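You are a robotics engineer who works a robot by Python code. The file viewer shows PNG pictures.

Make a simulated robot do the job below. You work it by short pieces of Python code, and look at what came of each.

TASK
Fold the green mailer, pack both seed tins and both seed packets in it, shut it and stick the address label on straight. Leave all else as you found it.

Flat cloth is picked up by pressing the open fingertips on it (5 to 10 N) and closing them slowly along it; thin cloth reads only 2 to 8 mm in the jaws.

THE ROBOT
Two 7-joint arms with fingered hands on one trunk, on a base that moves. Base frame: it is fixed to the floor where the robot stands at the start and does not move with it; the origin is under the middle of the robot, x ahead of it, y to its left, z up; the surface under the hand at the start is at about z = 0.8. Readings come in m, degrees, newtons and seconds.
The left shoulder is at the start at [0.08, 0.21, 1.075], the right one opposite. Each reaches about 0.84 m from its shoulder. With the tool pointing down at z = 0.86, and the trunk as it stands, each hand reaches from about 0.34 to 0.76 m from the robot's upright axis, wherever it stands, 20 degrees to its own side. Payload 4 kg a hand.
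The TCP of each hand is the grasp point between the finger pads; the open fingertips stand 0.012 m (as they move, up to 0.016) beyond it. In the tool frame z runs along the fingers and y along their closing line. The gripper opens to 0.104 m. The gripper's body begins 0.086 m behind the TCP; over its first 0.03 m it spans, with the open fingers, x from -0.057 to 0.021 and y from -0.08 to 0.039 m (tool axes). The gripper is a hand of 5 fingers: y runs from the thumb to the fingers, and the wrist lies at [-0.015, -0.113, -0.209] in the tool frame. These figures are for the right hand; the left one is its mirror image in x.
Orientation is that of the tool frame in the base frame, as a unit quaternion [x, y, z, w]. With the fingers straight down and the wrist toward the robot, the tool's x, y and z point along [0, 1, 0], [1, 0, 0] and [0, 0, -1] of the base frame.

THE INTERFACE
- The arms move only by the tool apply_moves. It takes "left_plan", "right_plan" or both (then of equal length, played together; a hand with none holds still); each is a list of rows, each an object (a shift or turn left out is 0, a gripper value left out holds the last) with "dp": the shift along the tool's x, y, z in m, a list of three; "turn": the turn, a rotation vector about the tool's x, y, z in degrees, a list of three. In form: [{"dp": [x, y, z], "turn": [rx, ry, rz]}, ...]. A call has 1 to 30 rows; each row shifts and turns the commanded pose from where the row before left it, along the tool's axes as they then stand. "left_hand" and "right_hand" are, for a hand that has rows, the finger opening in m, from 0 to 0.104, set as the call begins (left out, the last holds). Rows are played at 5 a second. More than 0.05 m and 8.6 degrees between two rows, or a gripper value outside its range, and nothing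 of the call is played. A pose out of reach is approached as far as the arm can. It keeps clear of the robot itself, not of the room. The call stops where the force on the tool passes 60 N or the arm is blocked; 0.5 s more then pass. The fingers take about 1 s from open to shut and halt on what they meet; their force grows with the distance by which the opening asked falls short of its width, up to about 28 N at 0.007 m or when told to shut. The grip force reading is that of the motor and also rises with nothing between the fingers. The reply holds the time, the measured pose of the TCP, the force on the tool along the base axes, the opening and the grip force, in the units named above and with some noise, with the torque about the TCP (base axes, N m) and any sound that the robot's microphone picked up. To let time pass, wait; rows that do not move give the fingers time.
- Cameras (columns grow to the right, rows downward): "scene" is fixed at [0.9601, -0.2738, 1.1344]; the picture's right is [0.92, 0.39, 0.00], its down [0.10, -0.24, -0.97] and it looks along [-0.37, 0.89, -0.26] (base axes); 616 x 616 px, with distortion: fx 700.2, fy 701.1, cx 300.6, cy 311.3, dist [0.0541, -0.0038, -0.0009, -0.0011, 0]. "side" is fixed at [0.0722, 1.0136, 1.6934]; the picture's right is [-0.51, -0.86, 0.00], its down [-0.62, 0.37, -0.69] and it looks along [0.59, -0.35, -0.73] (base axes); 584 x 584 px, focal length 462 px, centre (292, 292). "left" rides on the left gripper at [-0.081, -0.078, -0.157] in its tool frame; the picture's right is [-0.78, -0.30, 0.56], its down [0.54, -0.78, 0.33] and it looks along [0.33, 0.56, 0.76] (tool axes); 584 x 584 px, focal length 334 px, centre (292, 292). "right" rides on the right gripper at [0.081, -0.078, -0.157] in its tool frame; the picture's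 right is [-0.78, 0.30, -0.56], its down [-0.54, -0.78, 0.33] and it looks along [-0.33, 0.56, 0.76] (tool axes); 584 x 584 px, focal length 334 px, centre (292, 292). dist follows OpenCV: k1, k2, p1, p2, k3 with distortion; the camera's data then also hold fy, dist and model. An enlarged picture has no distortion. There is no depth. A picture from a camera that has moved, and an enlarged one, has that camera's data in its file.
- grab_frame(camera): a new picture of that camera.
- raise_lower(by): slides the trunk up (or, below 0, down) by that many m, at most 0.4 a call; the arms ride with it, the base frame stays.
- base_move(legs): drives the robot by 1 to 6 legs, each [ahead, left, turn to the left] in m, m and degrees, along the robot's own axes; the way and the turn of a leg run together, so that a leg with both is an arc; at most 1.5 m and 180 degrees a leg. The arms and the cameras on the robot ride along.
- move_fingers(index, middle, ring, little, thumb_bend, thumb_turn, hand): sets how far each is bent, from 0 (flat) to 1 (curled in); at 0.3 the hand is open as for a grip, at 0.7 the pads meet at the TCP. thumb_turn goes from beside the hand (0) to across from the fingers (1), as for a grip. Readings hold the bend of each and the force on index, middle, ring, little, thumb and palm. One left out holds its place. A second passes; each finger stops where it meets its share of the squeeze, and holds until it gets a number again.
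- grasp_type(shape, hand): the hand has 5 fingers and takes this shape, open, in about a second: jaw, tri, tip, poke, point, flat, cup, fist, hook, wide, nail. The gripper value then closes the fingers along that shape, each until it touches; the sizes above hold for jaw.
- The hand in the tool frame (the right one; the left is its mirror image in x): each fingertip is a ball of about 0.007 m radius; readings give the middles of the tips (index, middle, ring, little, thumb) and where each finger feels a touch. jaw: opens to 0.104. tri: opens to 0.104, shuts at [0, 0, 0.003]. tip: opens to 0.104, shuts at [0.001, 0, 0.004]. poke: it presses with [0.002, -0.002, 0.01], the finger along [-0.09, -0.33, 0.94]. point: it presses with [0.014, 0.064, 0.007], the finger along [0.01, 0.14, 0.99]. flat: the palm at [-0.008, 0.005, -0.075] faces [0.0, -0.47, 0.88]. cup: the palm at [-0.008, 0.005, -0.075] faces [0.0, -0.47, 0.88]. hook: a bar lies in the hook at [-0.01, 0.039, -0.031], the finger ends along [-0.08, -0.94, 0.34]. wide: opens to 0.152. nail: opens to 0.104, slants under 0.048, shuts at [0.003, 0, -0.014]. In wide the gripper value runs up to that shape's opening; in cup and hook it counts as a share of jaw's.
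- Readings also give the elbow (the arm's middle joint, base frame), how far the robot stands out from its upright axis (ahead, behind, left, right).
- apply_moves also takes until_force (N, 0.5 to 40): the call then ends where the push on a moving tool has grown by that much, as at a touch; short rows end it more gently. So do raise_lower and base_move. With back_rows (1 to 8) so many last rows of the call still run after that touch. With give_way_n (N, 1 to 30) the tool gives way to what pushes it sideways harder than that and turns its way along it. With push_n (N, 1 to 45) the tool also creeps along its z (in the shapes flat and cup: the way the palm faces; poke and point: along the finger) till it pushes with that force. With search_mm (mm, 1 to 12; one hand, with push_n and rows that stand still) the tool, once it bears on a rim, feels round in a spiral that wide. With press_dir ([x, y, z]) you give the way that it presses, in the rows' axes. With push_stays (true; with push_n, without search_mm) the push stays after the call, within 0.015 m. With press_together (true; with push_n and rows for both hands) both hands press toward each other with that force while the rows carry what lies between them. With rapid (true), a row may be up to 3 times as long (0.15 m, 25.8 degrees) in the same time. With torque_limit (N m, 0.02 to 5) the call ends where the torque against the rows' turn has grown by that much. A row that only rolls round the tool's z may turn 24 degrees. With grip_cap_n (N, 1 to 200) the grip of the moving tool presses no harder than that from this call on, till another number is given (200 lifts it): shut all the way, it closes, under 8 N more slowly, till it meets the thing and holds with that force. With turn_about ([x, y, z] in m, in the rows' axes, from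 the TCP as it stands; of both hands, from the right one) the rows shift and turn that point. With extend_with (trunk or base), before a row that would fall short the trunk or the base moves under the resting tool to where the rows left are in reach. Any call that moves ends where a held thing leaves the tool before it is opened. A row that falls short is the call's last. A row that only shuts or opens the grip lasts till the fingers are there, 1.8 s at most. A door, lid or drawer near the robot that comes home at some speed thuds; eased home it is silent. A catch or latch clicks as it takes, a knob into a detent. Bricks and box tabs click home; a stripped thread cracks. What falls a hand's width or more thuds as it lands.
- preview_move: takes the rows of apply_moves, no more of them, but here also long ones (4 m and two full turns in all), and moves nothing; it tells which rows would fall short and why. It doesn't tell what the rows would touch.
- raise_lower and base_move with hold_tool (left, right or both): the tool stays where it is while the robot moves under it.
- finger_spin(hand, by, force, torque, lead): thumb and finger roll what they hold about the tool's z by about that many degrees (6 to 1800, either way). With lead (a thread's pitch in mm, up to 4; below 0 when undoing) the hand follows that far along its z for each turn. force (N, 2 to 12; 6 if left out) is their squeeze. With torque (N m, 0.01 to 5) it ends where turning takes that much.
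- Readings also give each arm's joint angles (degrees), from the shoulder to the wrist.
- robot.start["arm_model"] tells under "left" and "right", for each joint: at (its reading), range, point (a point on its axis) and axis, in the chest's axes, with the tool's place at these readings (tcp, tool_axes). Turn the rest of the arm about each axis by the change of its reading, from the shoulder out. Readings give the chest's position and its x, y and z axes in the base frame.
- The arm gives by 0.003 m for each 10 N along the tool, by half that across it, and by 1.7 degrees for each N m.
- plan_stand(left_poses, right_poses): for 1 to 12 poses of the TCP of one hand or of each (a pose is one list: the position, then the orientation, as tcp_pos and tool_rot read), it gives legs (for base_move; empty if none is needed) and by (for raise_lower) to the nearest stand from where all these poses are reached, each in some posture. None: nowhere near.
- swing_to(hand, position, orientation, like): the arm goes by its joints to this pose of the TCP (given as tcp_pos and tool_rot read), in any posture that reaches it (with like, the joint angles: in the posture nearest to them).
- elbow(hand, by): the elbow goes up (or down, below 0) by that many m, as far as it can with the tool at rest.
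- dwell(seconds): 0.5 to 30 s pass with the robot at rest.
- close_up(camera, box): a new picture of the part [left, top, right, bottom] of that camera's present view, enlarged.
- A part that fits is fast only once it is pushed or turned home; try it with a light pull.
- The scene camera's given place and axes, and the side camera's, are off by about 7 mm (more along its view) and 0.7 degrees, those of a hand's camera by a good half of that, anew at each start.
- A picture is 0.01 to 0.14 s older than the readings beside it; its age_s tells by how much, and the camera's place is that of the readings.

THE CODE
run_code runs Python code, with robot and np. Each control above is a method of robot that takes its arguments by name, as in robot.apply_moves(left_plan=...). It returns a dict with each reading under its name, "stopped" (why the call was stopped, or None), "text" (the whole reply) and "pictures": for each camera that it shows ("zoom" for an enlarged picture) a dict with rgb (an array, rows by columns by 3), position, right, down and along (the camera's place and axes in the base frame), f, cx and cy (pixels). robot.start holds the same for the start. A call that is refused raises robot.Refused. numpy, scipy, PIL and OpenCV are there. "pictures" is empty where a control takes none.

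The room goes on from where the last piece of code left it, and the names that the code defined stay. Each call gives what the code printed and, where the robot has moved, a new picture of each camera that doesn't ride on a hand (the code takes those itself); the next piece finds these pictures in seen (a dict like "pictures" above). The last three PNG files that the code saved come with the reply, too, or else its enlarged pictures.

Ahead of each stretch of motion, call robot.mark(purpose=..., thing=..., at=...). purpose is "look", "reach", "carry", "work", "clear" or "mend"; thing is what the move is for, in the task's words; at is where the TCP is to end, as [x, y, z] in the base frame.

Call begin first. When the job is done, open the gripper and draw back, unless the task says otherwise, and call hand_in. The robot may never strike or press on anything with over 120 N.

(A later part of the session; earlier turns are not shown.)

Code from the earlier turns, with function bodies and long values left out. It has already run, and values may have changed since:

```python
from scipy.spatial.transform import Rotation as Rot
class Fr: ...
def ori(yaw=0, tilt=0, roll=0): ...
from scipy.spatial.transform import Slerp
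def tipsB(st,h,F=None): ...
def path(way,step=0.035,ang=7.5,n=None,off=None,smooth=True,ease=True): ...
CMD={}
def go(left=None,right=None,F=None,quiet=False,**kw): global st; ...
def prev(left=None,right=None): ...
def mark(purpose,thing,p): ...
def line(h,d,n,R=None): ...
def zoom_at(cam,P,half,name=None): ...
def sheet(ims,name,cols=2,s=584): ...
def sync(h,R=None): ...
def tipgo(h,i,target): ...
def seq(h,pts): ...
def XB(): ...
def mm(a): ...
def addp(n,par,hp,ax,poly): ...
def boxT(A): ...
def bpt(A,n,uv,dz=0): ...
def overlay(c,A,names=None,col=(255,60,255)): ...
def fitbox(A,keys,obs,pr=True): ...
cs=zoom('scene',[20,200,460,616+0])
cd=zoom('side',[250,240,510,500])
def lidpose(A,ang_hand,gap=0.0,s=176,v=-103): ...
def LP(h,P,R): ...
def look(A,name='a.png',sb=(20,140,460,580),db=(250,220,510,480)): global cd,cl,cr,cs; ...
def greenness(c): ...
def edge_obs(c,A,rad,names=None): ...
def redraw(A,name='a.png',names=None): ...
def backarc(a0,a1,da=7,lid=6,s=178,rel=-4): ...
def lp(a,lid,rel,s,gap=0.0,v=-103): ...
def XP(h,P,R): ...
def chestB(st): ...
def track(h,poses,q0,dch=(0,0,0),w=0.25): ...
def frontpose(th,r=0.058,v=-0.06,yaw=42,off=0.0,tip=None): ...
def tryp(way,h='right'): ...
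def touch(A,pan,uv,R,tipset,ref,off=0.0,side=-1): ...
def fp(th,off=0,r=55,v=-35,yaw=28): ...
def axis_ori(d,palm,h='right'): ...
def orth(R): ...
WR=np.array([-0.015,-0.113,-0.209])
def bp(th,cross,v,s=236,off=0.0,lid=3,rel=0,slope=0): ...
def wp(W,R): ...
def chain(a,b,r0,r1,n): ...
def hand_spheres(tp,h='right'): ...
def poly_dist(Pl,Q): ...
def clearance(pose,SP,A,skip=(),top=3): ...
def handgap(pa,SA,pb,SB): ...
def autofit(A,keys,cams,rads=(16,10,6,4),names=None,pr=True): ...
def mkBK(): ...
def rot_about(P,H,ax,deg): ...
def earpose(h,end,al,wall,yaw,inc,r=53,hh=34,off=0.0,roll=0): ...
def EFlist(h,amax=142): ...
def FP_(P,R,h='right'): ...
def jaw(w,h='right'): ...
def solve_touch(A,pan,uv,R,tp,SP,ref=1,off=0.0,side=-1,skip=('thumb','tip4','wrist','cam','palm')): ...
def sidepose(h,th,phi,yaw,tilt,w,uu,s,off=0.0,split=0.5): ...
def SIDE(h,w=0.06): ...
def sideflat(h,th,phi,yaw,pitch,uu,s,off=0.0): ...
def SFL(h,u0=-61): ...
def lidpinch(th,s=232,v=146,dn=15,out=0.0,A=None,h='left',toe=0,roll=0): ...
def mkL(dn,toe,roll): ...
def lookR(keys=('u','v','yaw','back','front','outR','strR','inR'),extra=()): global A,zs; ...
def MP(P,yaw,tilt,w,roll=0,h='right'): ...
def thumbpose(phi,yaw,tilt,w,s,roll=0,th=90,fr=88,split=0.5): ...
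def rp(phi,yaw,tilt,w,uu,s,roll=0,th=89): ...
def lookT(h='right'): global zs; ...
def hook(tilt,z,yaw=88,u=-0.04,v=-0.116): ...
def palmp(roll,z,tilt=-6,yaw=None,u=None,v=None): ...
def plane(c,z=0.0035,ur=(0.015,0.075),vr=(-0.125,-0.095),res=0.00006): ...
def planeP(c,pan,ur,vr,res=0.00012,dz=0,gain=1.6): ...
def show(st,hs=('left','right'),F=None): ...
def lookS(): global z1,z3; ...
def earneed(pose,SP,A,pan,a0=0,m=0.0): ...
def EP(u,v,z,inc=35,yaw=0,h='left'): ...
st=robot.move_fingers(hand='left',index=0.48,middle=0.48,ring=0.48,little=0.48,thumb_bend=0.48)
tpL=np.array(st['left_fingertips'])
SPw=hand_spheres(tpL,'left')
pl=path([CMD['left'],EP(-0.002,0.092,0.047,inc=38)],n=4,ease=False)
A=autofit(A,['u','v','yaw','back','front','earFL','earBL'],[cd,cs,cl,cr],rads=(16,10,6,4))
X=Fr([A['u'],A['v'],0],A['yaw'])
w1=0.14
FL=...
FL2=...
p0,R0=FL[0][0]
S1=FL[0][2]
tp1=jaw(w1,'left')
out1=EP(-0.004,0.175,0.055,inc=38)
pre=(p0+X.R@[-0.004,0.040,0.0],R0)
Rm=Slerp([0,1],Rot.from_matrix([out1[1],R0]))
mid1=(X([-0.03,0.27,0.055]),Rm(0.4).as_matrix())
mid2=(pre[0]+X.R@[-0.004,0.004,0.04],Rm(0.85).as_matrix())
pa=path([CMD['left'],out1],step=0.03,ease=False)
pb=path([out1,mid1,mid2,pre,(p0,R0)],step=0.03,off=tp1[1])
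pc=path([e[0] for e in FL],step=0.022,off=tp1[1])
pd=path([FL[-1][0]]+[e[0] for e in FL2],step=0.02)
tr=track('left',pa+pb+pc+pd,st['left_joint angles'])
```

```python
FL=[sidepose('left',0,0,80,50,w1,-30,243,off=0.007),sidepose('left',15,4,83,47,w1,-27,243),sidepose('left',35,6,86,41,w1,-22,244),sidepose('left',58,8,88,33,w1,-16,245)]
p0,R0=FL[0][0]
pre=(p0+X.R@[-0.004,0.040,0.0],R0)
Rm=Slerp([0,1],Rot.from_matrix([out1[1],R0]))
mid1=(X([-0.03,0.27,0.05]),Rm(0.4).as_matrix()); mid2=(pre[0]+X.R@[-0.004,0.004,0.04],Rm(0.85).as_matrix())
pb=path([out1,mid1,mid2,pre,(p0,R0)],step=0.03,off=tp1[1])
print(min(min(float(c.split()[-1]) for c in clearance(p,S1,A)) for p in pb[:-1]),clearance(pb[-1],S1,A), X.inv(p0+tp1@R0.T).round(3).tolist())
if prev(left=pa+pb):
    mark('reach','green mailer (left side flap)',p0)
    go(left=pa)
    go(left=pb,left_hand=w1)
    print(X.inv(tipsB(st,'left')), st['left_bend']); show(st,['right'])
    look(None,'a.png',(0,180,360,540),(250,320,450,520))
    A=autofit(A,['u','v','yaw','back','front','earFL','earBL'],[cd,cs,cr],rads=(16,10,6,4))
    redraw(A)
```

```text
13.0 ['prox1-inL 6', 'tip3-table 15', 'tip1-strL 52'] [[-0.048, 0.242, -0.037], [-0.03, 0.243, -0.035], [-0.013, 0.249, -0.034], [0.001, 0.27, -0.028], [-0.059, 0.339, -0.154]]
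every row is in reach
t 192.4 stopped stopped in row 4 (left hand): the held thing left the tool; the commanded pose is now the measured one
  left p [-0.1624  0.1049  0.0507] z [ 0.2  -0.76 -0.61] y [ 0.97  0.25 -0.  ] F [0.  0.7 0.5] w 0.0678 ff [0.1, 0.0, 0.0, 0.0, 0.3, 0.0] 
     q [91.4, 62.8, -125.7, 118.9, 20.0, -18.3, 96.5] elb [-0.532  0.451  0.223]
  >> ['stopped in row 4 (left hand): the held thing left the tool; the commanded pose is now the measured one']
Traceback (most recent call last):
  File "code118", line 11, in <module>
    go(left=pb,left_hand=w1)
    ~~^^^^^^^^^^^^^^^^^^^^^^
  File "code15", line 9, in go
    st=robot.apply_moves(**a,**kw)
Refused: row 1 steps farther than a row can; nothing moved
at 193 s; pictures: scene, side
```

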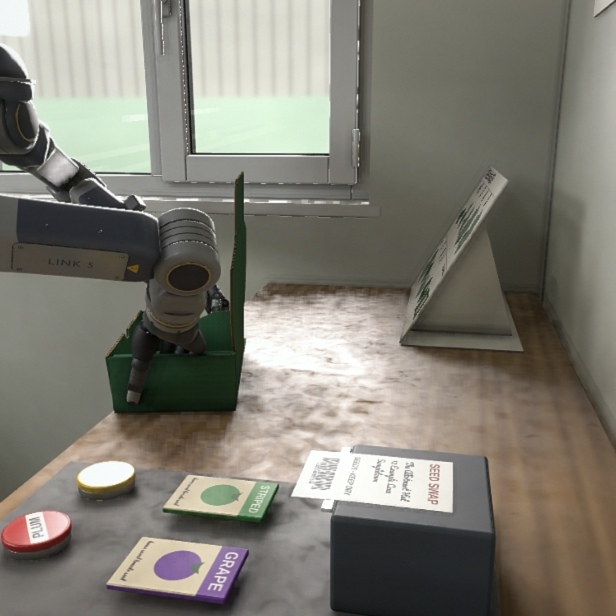

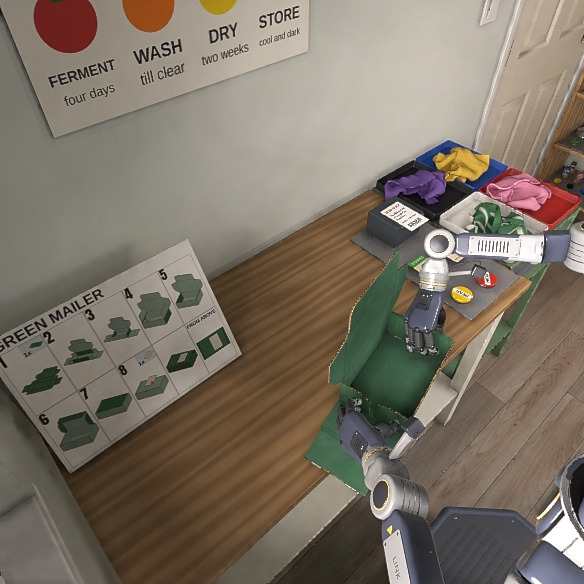

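```python
look(None,'a.png',(0,180,360,540),(250,320,450,520))
A.update(earFL=80,earBL=80)
A=autofit(A,['u','v','yaw','back','front','earFL','earBL'],[cd,cs,cl],rads=(16,10,6,4))
X=Fr([A['u'],A['v'],0],A['yaw']); redraw(A); show(st,['right'])
FL=[sidepose('left',0,0,80,50,w1,-34,243,off=0.007),sidepose('left',15,4,83,47,w1,-30,243),sidepose('left',35,6,86,41,w1,-23,244),sidepose('left',58,8,88,33,w1,-16,245)]
p0,R0=FL[0][0]
out1=EP(-0.004,0.18,0.056,inc=38)
pre=(p0+X.R@[-0.004,0.040,0.0],R0)
Rm=Slerp([0,1],Rot.from_matrix([out1[1],R0]))
mid1=(X([-0.03,0.27,0.05]),Rm(0.4).as_matrix()); mid2=(pre[0]+X.R@[-0.004,0.004,0.04],Rm(0.85).as_matrix())
pb=path([CMD['left'],out1,mid1,mid2,pre,(p0,R0)],step=0.03,off=tp1[1])
print([clearance(p,S1,A,top=1)[0] for p in pb], X.inv(p0+tp1@R0.T).round(3).tolist())
prev(left=pb)
```

```text
fit u=-0.1189(0.2) v=-0.0186(0.3) yaw=14.1(0.1) back=88.9(0.1) front=85.6(0.6) earFL=39.9(42.4) earBL=84.9(3.2) n 260 med 0.61
dropped ['earFL']
fit u=-0.1190(0.2) v=-0.0186(0.3) yaw=14.1(0.1) back=88.9(0.1) front=85.8(0.5) earBL=85.0(3.2) n 257 med 0.62
t 192.4 stopped stopped in row 4 (left hand): the held thing left the tool; the commanded pose is now the measured one
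  right p [-0.1376 -0.1452  0.0269] z [-0.39 -0.12 -0.91] y [-0.12  0.99 -0.07] F [-0.   0.5  2.5] w 0.0081 ff [4.9, 1.0, 2.2, 0.1, 8.4, 2.2] 
     q [32.0, 72.7, -91.6, 62.8, 114.4, -85.8, -60.1] elb [-0.267 -0.408  0.262]
  >> ['stopped in row 4 (left hand): the held thing left the tool; the commanded pose is now the measured one']
['tip3-inL 23', 'tip3-inL 26', 'tip3-inL 31', 'tip4-inL 37', 'tip4-inL 33', 'tip4-inL 34', 'tip4-inL 42', 'tip4-inL 55', 'tip2-inL 49', 'tip2-table 33', 'tip3-table 21', 'tip0-inL 12', 'tip0-inL 20', 'tip3-table 24', 'dist1-inL 16', 'prox1-inL 6'] [[-0.052, 0.242, -0.037], [-0.034, 0.243, -0.035], [-0.017, 0.249, -0.034], [-0.003, 0.27, -0.028], [-0.063, 0.339, -0.154]]
every row is in reach
at 193 s; pictures: scene, side, a.png
```

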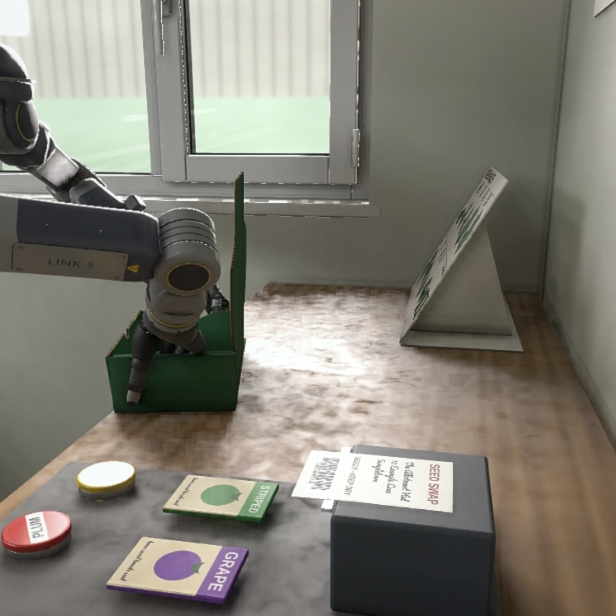

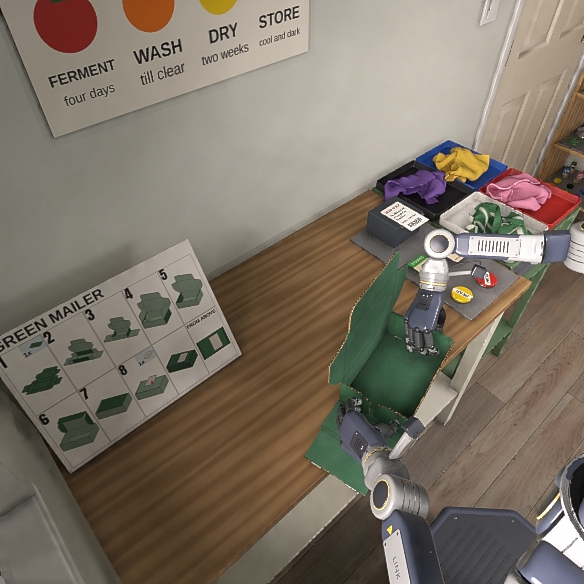

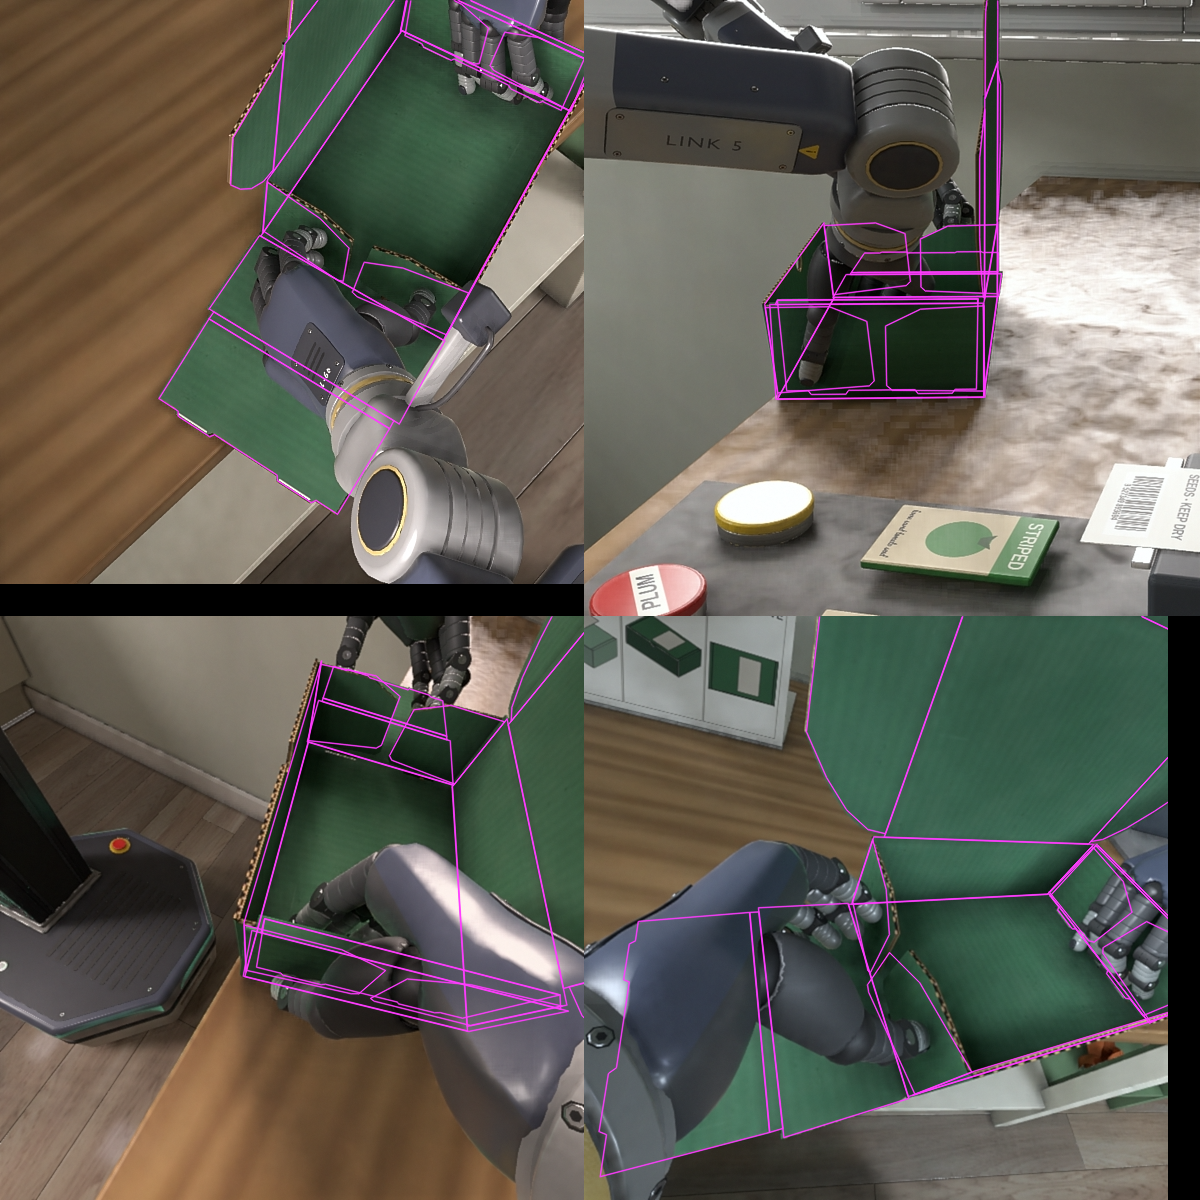

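```python
sync('right')
rr=line('right',[0,0,-0.005],3); rr=rr+[rr[-1]]*(len(pb)-3)
mark('reach','green mailer (left side flap)',p0)
go(left=pb,right=rr,left_hand=w1)
print(X.inv(tipsB(st,'left')), st['left_bend'])
look(None,'a.png',(0,180,360,540),(250,320,450,520))
A=autofit(A,['u','v','yaw','back','front','earFL','earBL'],[cd,cs,cr],rads=(16,10,6,4))
redraw(A)
```

```text
t 196.4 stopped None
  left p [-0.2392  0.2468 -0.1003] z [ 0.32 -0.7  -0.64] y [ 0.26 -0.59  0.77] F [-0.  -0.6 -1.2] w 0.1398 ff [0.0, 0.0, 0.0, 0.0, 0.1, 0.0] 
     q [87.8, 52.6, -129.6, 50.8, -10.0, 82.9, 39.0] elb [-0.514  0.429  0.179]
  right p [-0.1357 -0.145   0.0251] z [-0.39 -0.12 -0.92] y [-0.12  0.99 -0.08] F [-0.9 -1.9 11.6] w 0.0086 ff [5.1, 0.8, 2.2, 0.0, 9.4, 4.9] 
     q [31.9, 72.6, -91.4, 62.6, 114.2, -85.7, -60.4] elb [-0.271 -0.406  0.259]
[[-0.0497  0.2432 -0.0367]
 [-0.0341  0.2456 -0.0363]
 [-0.0182  0.251  -0.0336]
 [-0.0046  0.2723 -0.0238]
 [-0.0614  0.3425 -0.1544]] [0.19, 0.2, 0.18, 0.07, 0.0, 1.0]
fit u=-0.1185(0.3) v=-0.0192(0.3) yaw=13.9(0.1) back=89.0(0.1) front=85.0(0.4) earFL=79.3(3.0) earBL=73.5(1.7) n 284 med 0.75
at 196 s; pictures: scene, side, a.png
```

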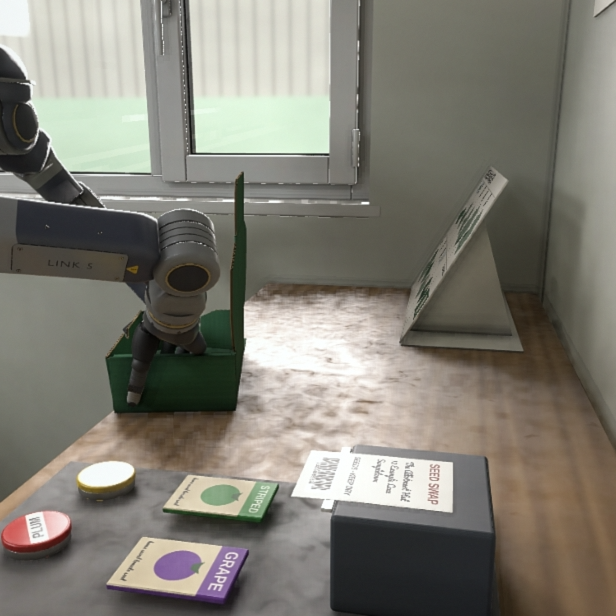

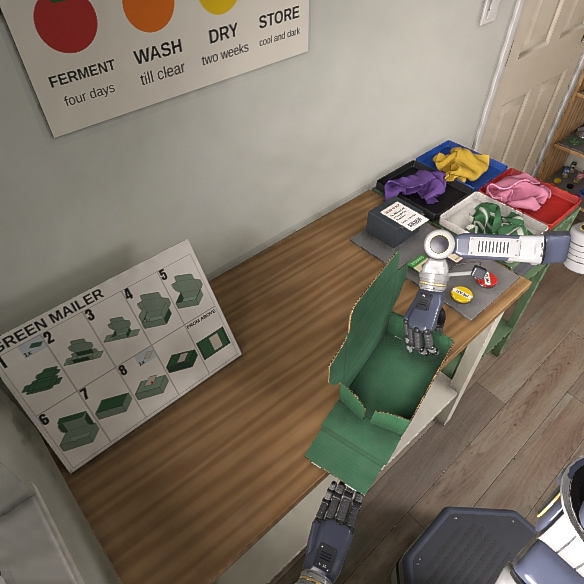

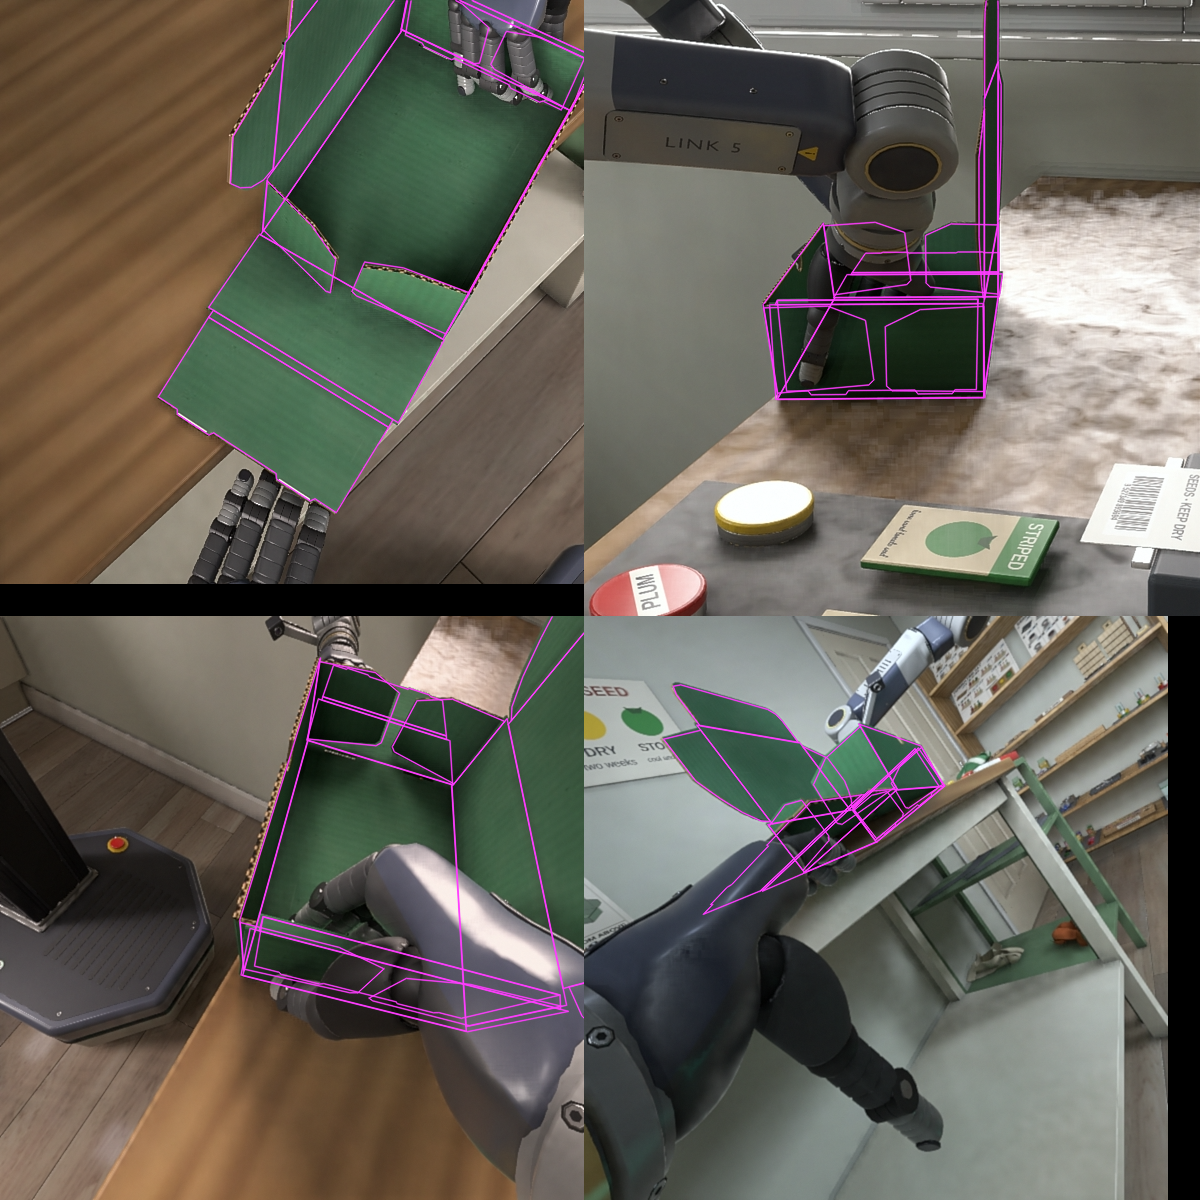

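```python
X=Fr([A['u'],A['v'],0],A['yaw'])
FL=[sidepose('left',12,3,82,48,w1,-31,242),sidepose('left',35,6,86,41,w1,-23,243),sidepose('left',58,8,88,33,w1,-16,245),sidepose('left',78,12,88,27,w1,-11,246)]
FL2=[sidepose('left',86,24,88,21,0.06,-9,246),sidepose('left',91,50,88,12,0.06,-8,249),sidepose('left',91,75,88,5,0.06,-8,250),sidepose('left',90,95,88,1,0.06,-8,250)]
pc=path([CMD['left']]+[e[0] for e in FL],step=0.022,off=tp1[1]); pd=path([FL[-1][0]]+[e[0] for e in FL2],step=0.02)
if prev(left=pc+pd):
    mark('work','green mailer (left side wall)',pd[-1][0])
    go(left=pc)
    if not st['stopped']:
        print(st['left_finger forces'])
        go(left=pd,left_hand=0.06)
    print(X.inv(tipsB(st,'left')), st['left_bend']); show(st,['right'])
    A.update(outL=90,strL=45,inL=50,earFL=92,earBL=92)
    look(None,'a.png',(0,180,360,540),(260,300,440,480))
    A=autofit(A,['u','v','yaw','back','front','outL','inL'],[cd,cs,cr,cl],rads=(16,10,6,4))
    redraw(A)
```

```text
every row is in reach
t 199.3 stopped None
  left p [-0.1928  0.1763  0.0851] z [ 0.12 -0.44 -0.89] y [ 0.24 -0.86  0.46] F [-1.2  0.3 -0.4] w 0.1398 ff [0.8, 0.5, 0.0, 0.0, 0.0, 0.0] 
     q [79.2, 92.5, -120.9, 99.7, -11.0, 47.2, 70.9] elb [-0.467  0.475  0.374]
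[0.8, 0.5, 0.0, 0.0, 0.0, 0.0]
t 202.5 stopped None
  left p [-0.161   0.0693  0.0862] z [ 0.   -0.02 -1.  ] y [ 0.27 -0.96  0.02] F [-0.2  0.2  1.4] w 0.0612 ff [0.0, 1.8, 0.0, 0.0, 0.0, 0.0] 
     q [50.2, 99.7, -111.0, 105.7, -61.7, 33.5, 142.2] elb [-0.329  0.421  0.411]
[[-0.0248  0.0547  0.0826]
 [-0.0078  0.0597  0.084 ]
 [ 0.0083  0.0591  0.0869]
 [ 0.0243  0.0582  0.0986]
 [-0.0221  0.1337  0.0829]] [0.44, 0.47, 0.46, 0.47, 0.48, 1.0]
t 202.5 stopped None
  right p [-0.1357 -0.1447  0.025 ] z [-0.39 -0.12 -0.91] y [-0.12  0.99 -0.08] F [ 1.2 -0.3  9.9] w 0.0068 ff [4.8, 1.2, 1.9, 0.0, 10.4, 2.8] 
     q [31.4, 72.5, -91.6, 62.0, 114.1, -85.9, -60.6] elb [-0.269 -0.409  0.264]
fit u=-0.1109(0.3) v=-0.0191(0.4) yaw=12.2(0.1) back=85.8(0.1) front=82.6(0.4) outL=90.6(0.5) inL=153.4(2.7) n 303 med 0.91
dropped ['inL']
fit u=-0.1111(0.3) v=-0.0186(0.3) yaw=12.1(0.1) back=85.8(0.1) front=82.7(0.4) outL=90.6(0.6) n 314 med 1.03
at 202 s; pictures: scene, side, a.png
```

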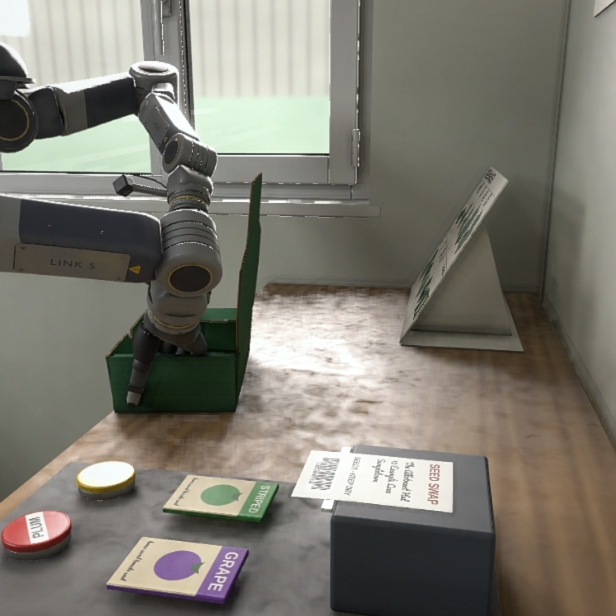

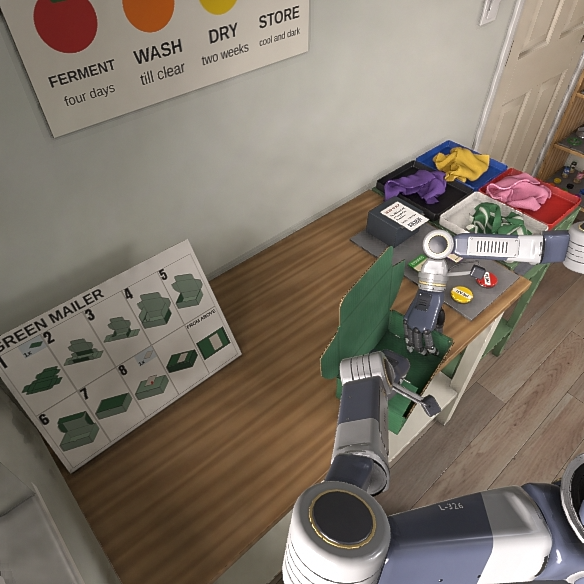

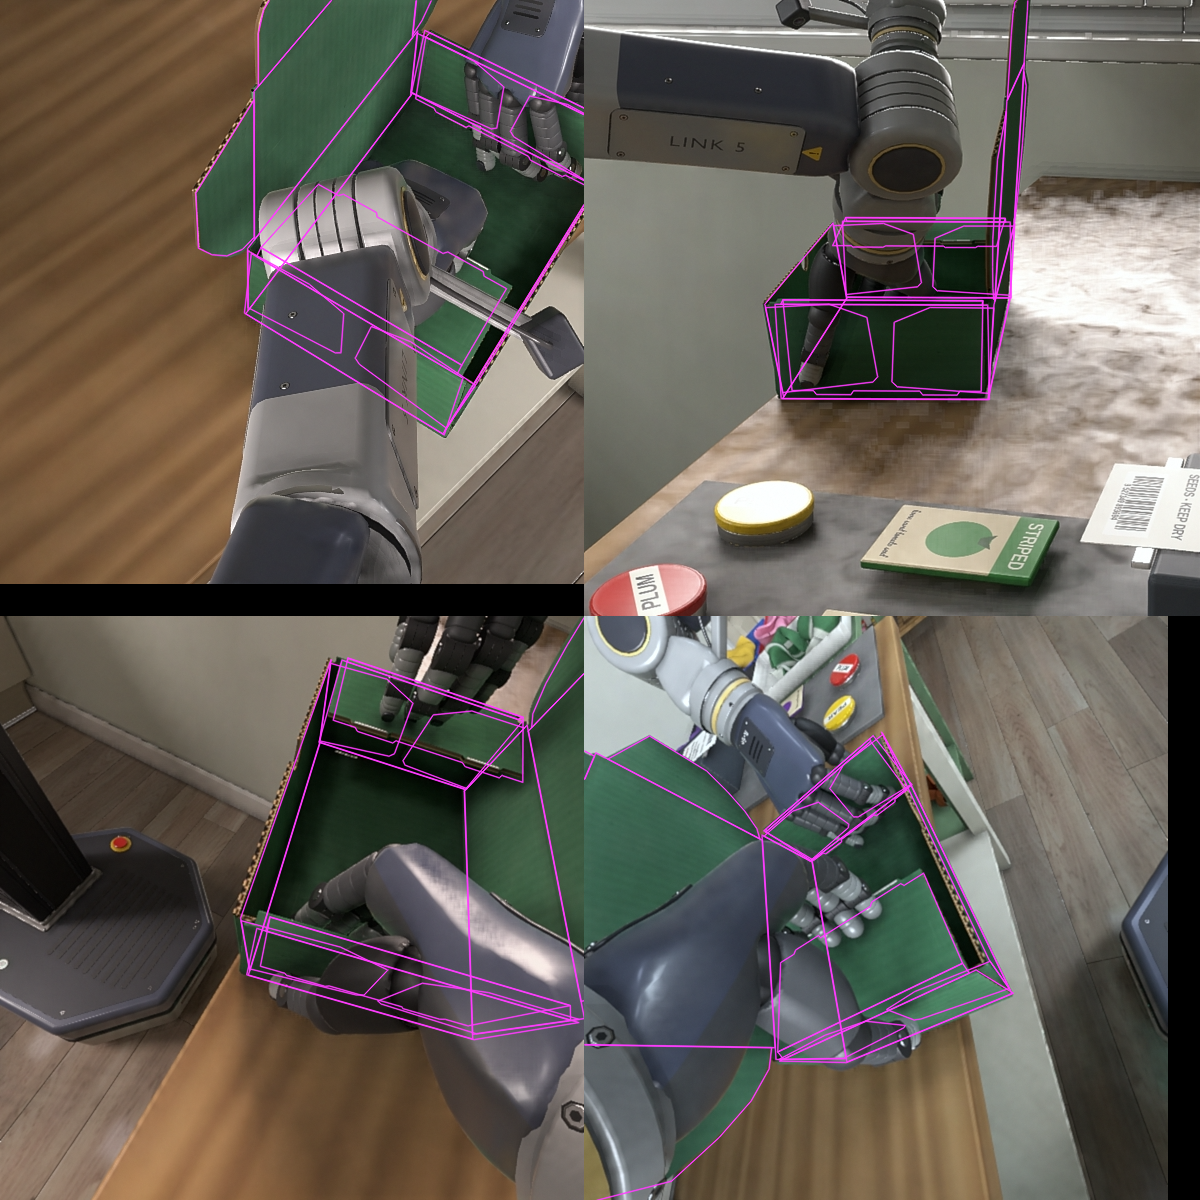

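```python
X=Fr([A['u'],A['v'],0],A['yaw'])
z1=zoom_at('right',X([0.0,0.10,0.045]),125); z2=zoom_at('left',X([-0.06,0.11,0.06]),90); z4=zoom_at('scene',X([0.05,0.10,0.05]),60); z3=zoom_at('side',X([-0.03,0.10,0.05]),50)
zs=[z1,z2,z3,z4]
A=autofit(A,['u','v','yaw','back','front','outL'],zs+[cd,cs],rads=(8,5,4))
br=lambda c,g=0.55:(255*(c['rgb']/255.)**g).astype(np.uint8)
sheet([br(z) for z in zs],'a.png')
X=Fr([A['u'],A['v'],0],A['yaw']); print(X.inv(tipsB(st,'left')))
```

```text
fit u=-0.1134(0.2) v=-0.0191(0.2) yaw=11.9(0.1) back=85.3(0.1) front=85.0(0.3) outL=91.3(0.8) n 320 med 0.57
[[-0.0319  0.0548  0.0826]
 [-0.015   0.0604  0.084 ]
 [ 0.0011  0.0604  0.0869]
 [ 0.0171  0.0601  0.0986]
 [-0.032   0.1339  0.0829]]
at 202 s; pictures: a.png
```

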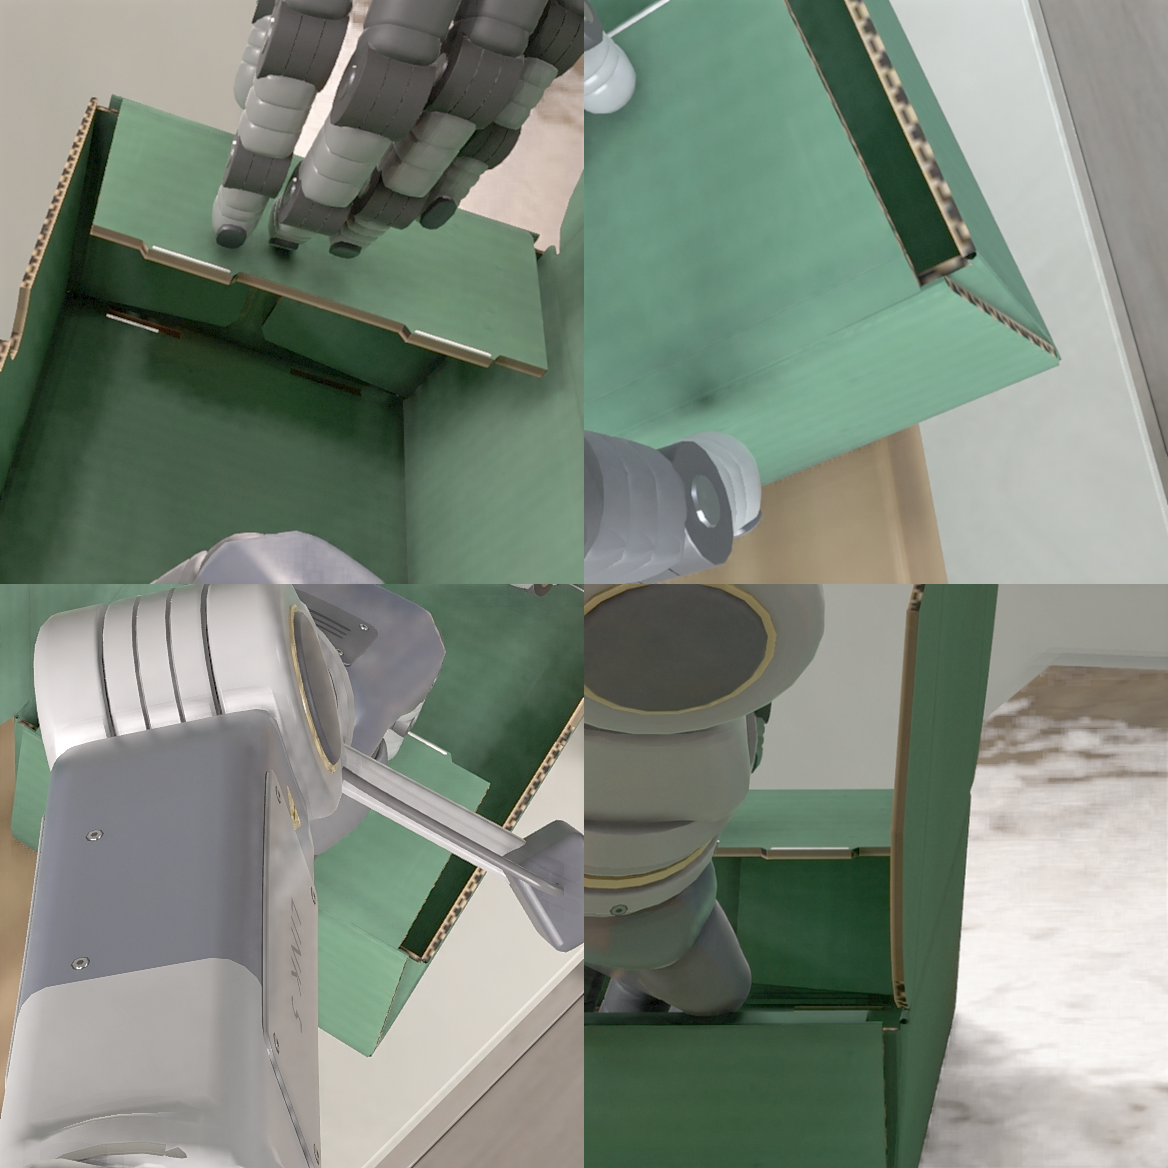

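```python
def lp(phi,yaw,tilt,w,uu,s,roll=0,th=89.5):
    A2=dict(A,outL=th,strL=phi/2,inL=phi/2); R=X.R@ori(-yaw,tilt,-roll); tp=jaw(w,'left'); SP=hand_spheres(tp,'left')
    return solve_touch(A2,'inL',(uu,s),R,tp,SP),A2,SP
Q=[lp(118,88,-2,0.06,-20,251,roll=7),lp(138,88,-3,0.06,-26,252,roll=16),lp(152,87,-4,0.06,-31,253,roll=23)]
for p,A2,SP in Q: print(X.inv(p[0]).round(4),X.inv(p[0]+jaw(0.06,'left')@p[1].T).round(3).tolist(),X.inv(p[0]+p[1]@[0.0494,0.0149,-0.0745]).round(3),X.inv(p[0]+p[1]@(WR*[-1,1,1])).round(3),clearance(p,SP,A2,top=6))
pl=path([CMD['left']]+[e[0] for e in Q],step=0.01,ang=4,off=jaw(0.06,'left')[1])
tr=track('left',pl,st['left_joint angles'])
for q,e,m,el in tr[::3]+tr[-1:]: print(q.round(0),round(e,4),round(m),el.round(3))
print(len(pl)); prev(left=pl)
```

```text
[-0.0309  0.0976  0.0654] [[-0.036, 0.061, 0.061], [-0.019, 0.06, 0.059], [-0.003, 0.06, 0.06], [0.014, 0.061, 0.073], [-0.033, 0.135, 0.064]] [0.028 0.082 0.133] [0.006 0.205 0.275] ['tip1-inL 0', 'tip4-outL 8', 'thumb-strL 10', 'tip4-earFL 13', 'tip0-front 34', 'tip4-earBL 40']
[-0.0361  0.1052  0.0493] [[-0.041, 0.068, 0.045], [-0.026, 0.068, 0.04], [-0.009, 0.068, 0.039], [0.01, 0.069, 0.049], [-0.038, 0.143, 0.048]] [0.033 0.09  0.106] [0.032 0.21  0.252] ['tip2-inL 0', 'tip4-outL 16', 'thumb-strL 19', 'tip4-earFL 21', 'tip0-front 27', 'wrist-dustL 29']
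[-0.0409  0.1127  0.0404] [[-0.046, 0.076, 0.036], [-0.031, 0.076, 0.03], [-0.014, 0.076, 0.027], [0.006, 0.077, 0.034], [-0.044, 0.15, 0.04]] [0.035 0.098 0.089] [0.049 0.217 0.234] ['tip2-inL 0', 'palm-strL 10', 'palm-earBL 14', 'palm-outL 15', 'wrist-dustL 16', 'tip2-base 17']
[  50.   96. -109.  103.  -64.   38.  143.] 0.0 28 [-0.33   0.419  0.391]
[  48.   87. -106.   95.  -63.   51.  141.] 0.0 31 [-0.32   0.414  0.344]
[  47.   82. -106.   87.  -58.   60.  138.] 0.0 34 [-0.316  0.408  0.319]
[  46.   82. -106.   85.  -57.   61.  138.] 0.0 34 [-0.315  0.408  0.316]
8
every row is in reach
at 202 s; pictures: scene, side
```

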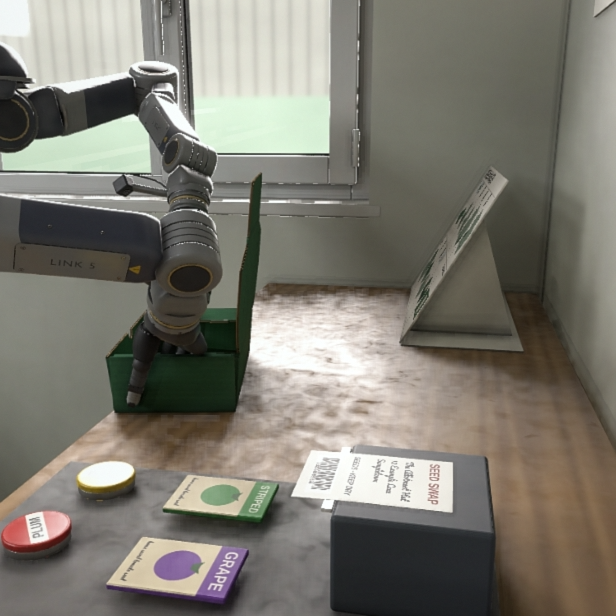

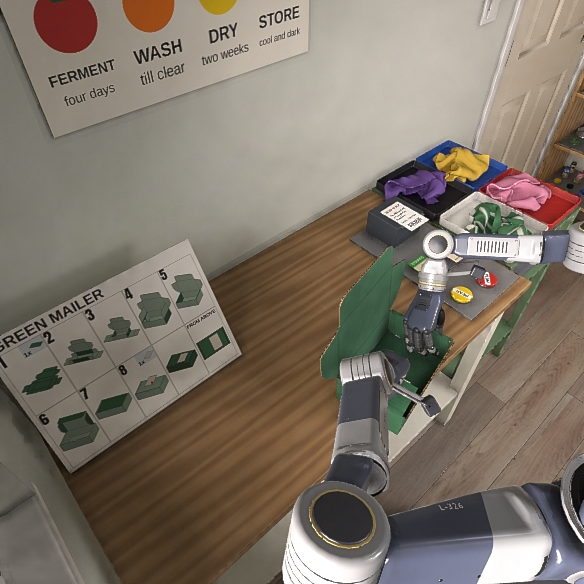

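```python
Q=[lp(118,88,-1,0.06,-20,251,roll=7),lp(138,87,-1,0.06,-26,252,roll=16),lp(158,86,0,0.06,-31,252,roll=23)]
for p,A2,SP in Q[-1:]: print(X.inv(p[0]).round(4),X.inv(p[0]+jaw(0.06,'left')@p[1].T).round(3).tolist(),X.inv(p[0]+p[1]@[0.0494,0.0149,-0.0745]).round(3),clearance(p,SP,A2,top=6))
pl=path([CMD['left']]+[e[0] for e in Q],step=0.009,ang=4,off=jaw(0.06,'left')[1])
if prev(left=pl):
    mark('work','green mailer (left inner wall)',pl[-1][0])
    go(left=pl,until_force=7)
    print(X.inv(tipsB(st,'left'))); show(st,['right'])
    A.update(strL=78,inL=78)
    look(None,'a.png',(0,180,360,540),(260,300,440,480))
    A=autofit(A,['u','v','yaw','back','front','outL'],[cd,cs,cr,cl],rads=(10,6,4))
    redraw(A)
    X=Fr([A['u'],A['v'],0],A['yaw']); print(X.inv(tipsB(st,'left')),X.inv(CMD['left'][0]))
```

```text
[-0.0416  0.1188  0.0346] [[-0.046, 0.082, 0.033], [-0.031, 0.082, 0.027], [-0.014, 0.082, 0.024], [0.006, 0.084, 0.031], [-0.045, 0.156, 0.032]] [0.034 0.109 0.084] ['tip2-inL 0', 'palm-strL 1', 'palm-outL 5', 'prox3-earBL 6', 'tip2-base 13', 'tip2-table 17']
every row is in reach
t 205.3 stopped None
  left p [-0.1797  0.0888  0.0365] z [-0.38 -0.11 -0.92] y [ 0.28 -0.96  0.  ] F [ 1.4 -1.4  1.7] w 0.0596 ff [0.1, 0.8, 1.4, 0.0, 0.1, 0.1] 
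     q [48.7, 84.9, -111.9, 86.9, -47.4, 54.7, 130.0] elb [-0.322  0.418  0.335]
[[-0.0467  0.0815  0.0351]
 [-0.0313  0.0841  0.0284]
 [-0.0144  0.0829  0.0262]
 [ 0.0041  0.0831  0.0305]
 [-0.0475  0.1568  0.0345]]
t 205.3 stopped None
  right p [-0.1357 -0.1446  0.0249] z [-0.39 -0.12 -0.91] y [-0.12  0.99 -0.08] F [-0.7 -0.2  9.9] w 0.0067 ff [5.3, 1.2, 2.5, 0.0, 10.5, 2.8] 
     q [31.5, 72.4, -91.6, 62.2, 114.1, -85.8, -60.5] elb [-0.269 -0.409  0.264]
fit u=-0.1140(0.3) v=-0.0193(0.3) yaw=11.9(0.1) back=85.3(0.1) front=85.3(0.4) outL=87.1(0.7) n 273 med 0.91
[[-0.0459  0.0816  0.0351]
 [-0.0305  0.0841  0.0284]
 [-0.0136  0.0829  0.0262]
 [ 0.0049  0.0831  0.0305]
 [-0.0467  0.1568  0.0345]] [-0.0408  0.1189  0.0346]
at 205 s; pictures: scene, side, a.png
```

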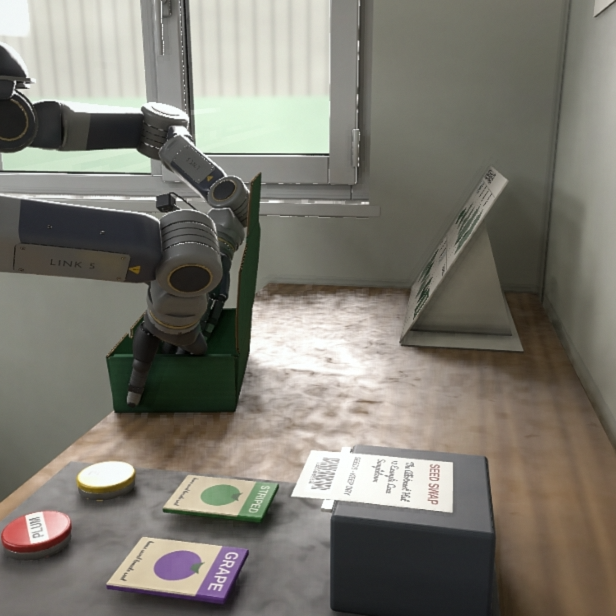

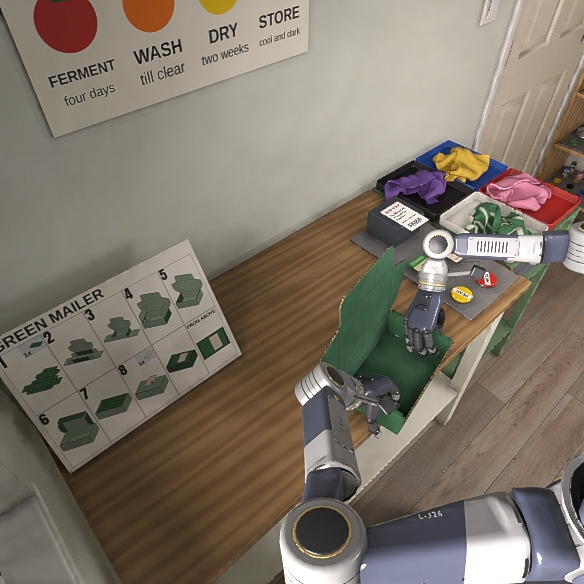

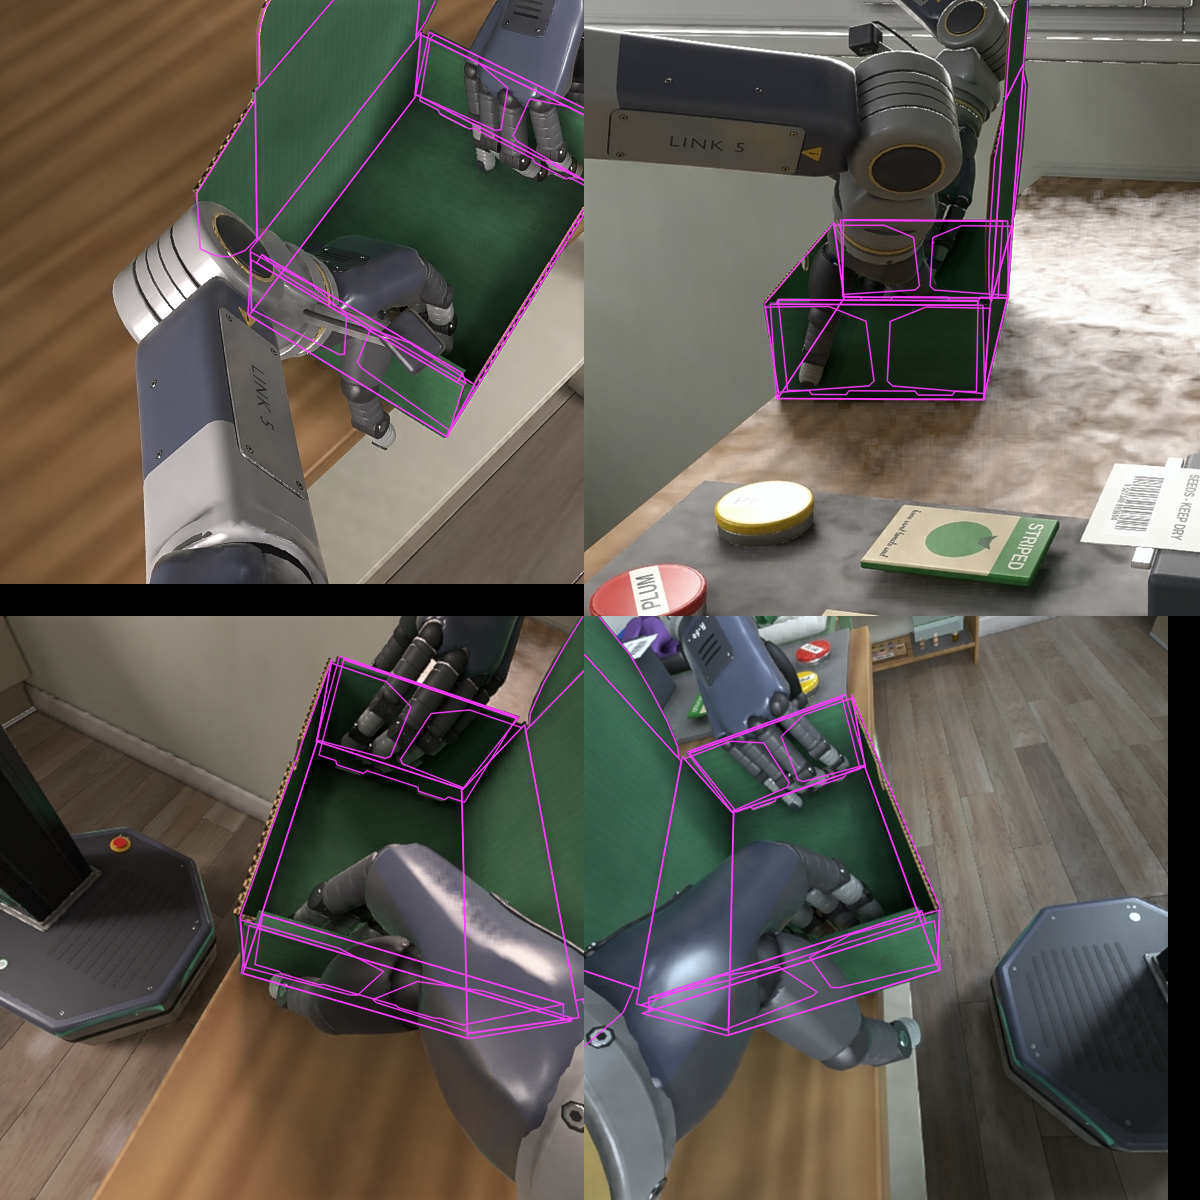

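```python
mark('work','green mailer (left tabs)',CMD['left'][0])
go(left=[CMD['left']]*6,left_hand=0.0,grip_cap_n=28)
print(X.inv(tipsB(st,'left')),st['left_touch']); show(st,['right'])
def lookL():
    z1=zoom_at('right',X([0.0,0.10,0.04]),125); z2=zoom_at('left',X([-0.06,0.11,0.06]),90); z4=zoom_at('scene',X([0.05,0.10,0.05]),60); z3=zoom_at('right',X([0.04,0.111,0.004]),35)
    sheet([br(z) for z in (z1,z2,z3,z4)],'a.png')
lookL()
```

```text
t 208.8 stopped None
  left p [-0.1801  0.091   0.0345] z [-0.38 -0.11 -0.92] y [ 0.28 -0.96 -0.  ] F [-1.4  5.5  0.3] w 0.0228 ff [11.1, 1.5, 0.1, 0.3, 18.6, 0.0] 
     q [48.9, 85.0, -112.1, 86.9, -47.5, 55.0, 129.8] elb [-0.324  0.419  0.334]
  >> ['left_mean force: [0.2, 0.36, 0.55]', 'right_mean force: [0.29, -0.14, 9.86]']
[[-0.0464  0.1049  0.0336]
 [-0.032   0.1025  0.0284]
 [-0.0148  0.1036  0.0252]
 [ 0.0035  0.0899  0.0292]
 [-0.042   0.1243  0.0367]] [[-0.0057, 0.0127, 0.0017], [0.0115, 0.0127, 0.001], None, None, [-0.0005, 0.0028, -0.0007]]
t 208.8 stopped None
  right p [-0.1357 -0.1448  0.0248] z [-0.39 -0.12 -0.91] y [-0.12  0.99 -0.08] F [ 0.3 -1.9  9.8] w 0.0066 ff [5.1, 0.8, 2.6, 0.0, 9.9, 1.7] 
     q [31.7, 72.4, -91.6, 62.1, 114.0, -85.8, -60.5] elb [-0.269 -0.409  0.264]
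  >> ['left_mean force: [0.2, 0.36, 0.55]', 'right_mean force: [0.29, -0.14, 9.86]']
at 209 s; pictures: scene, side, a.png
```

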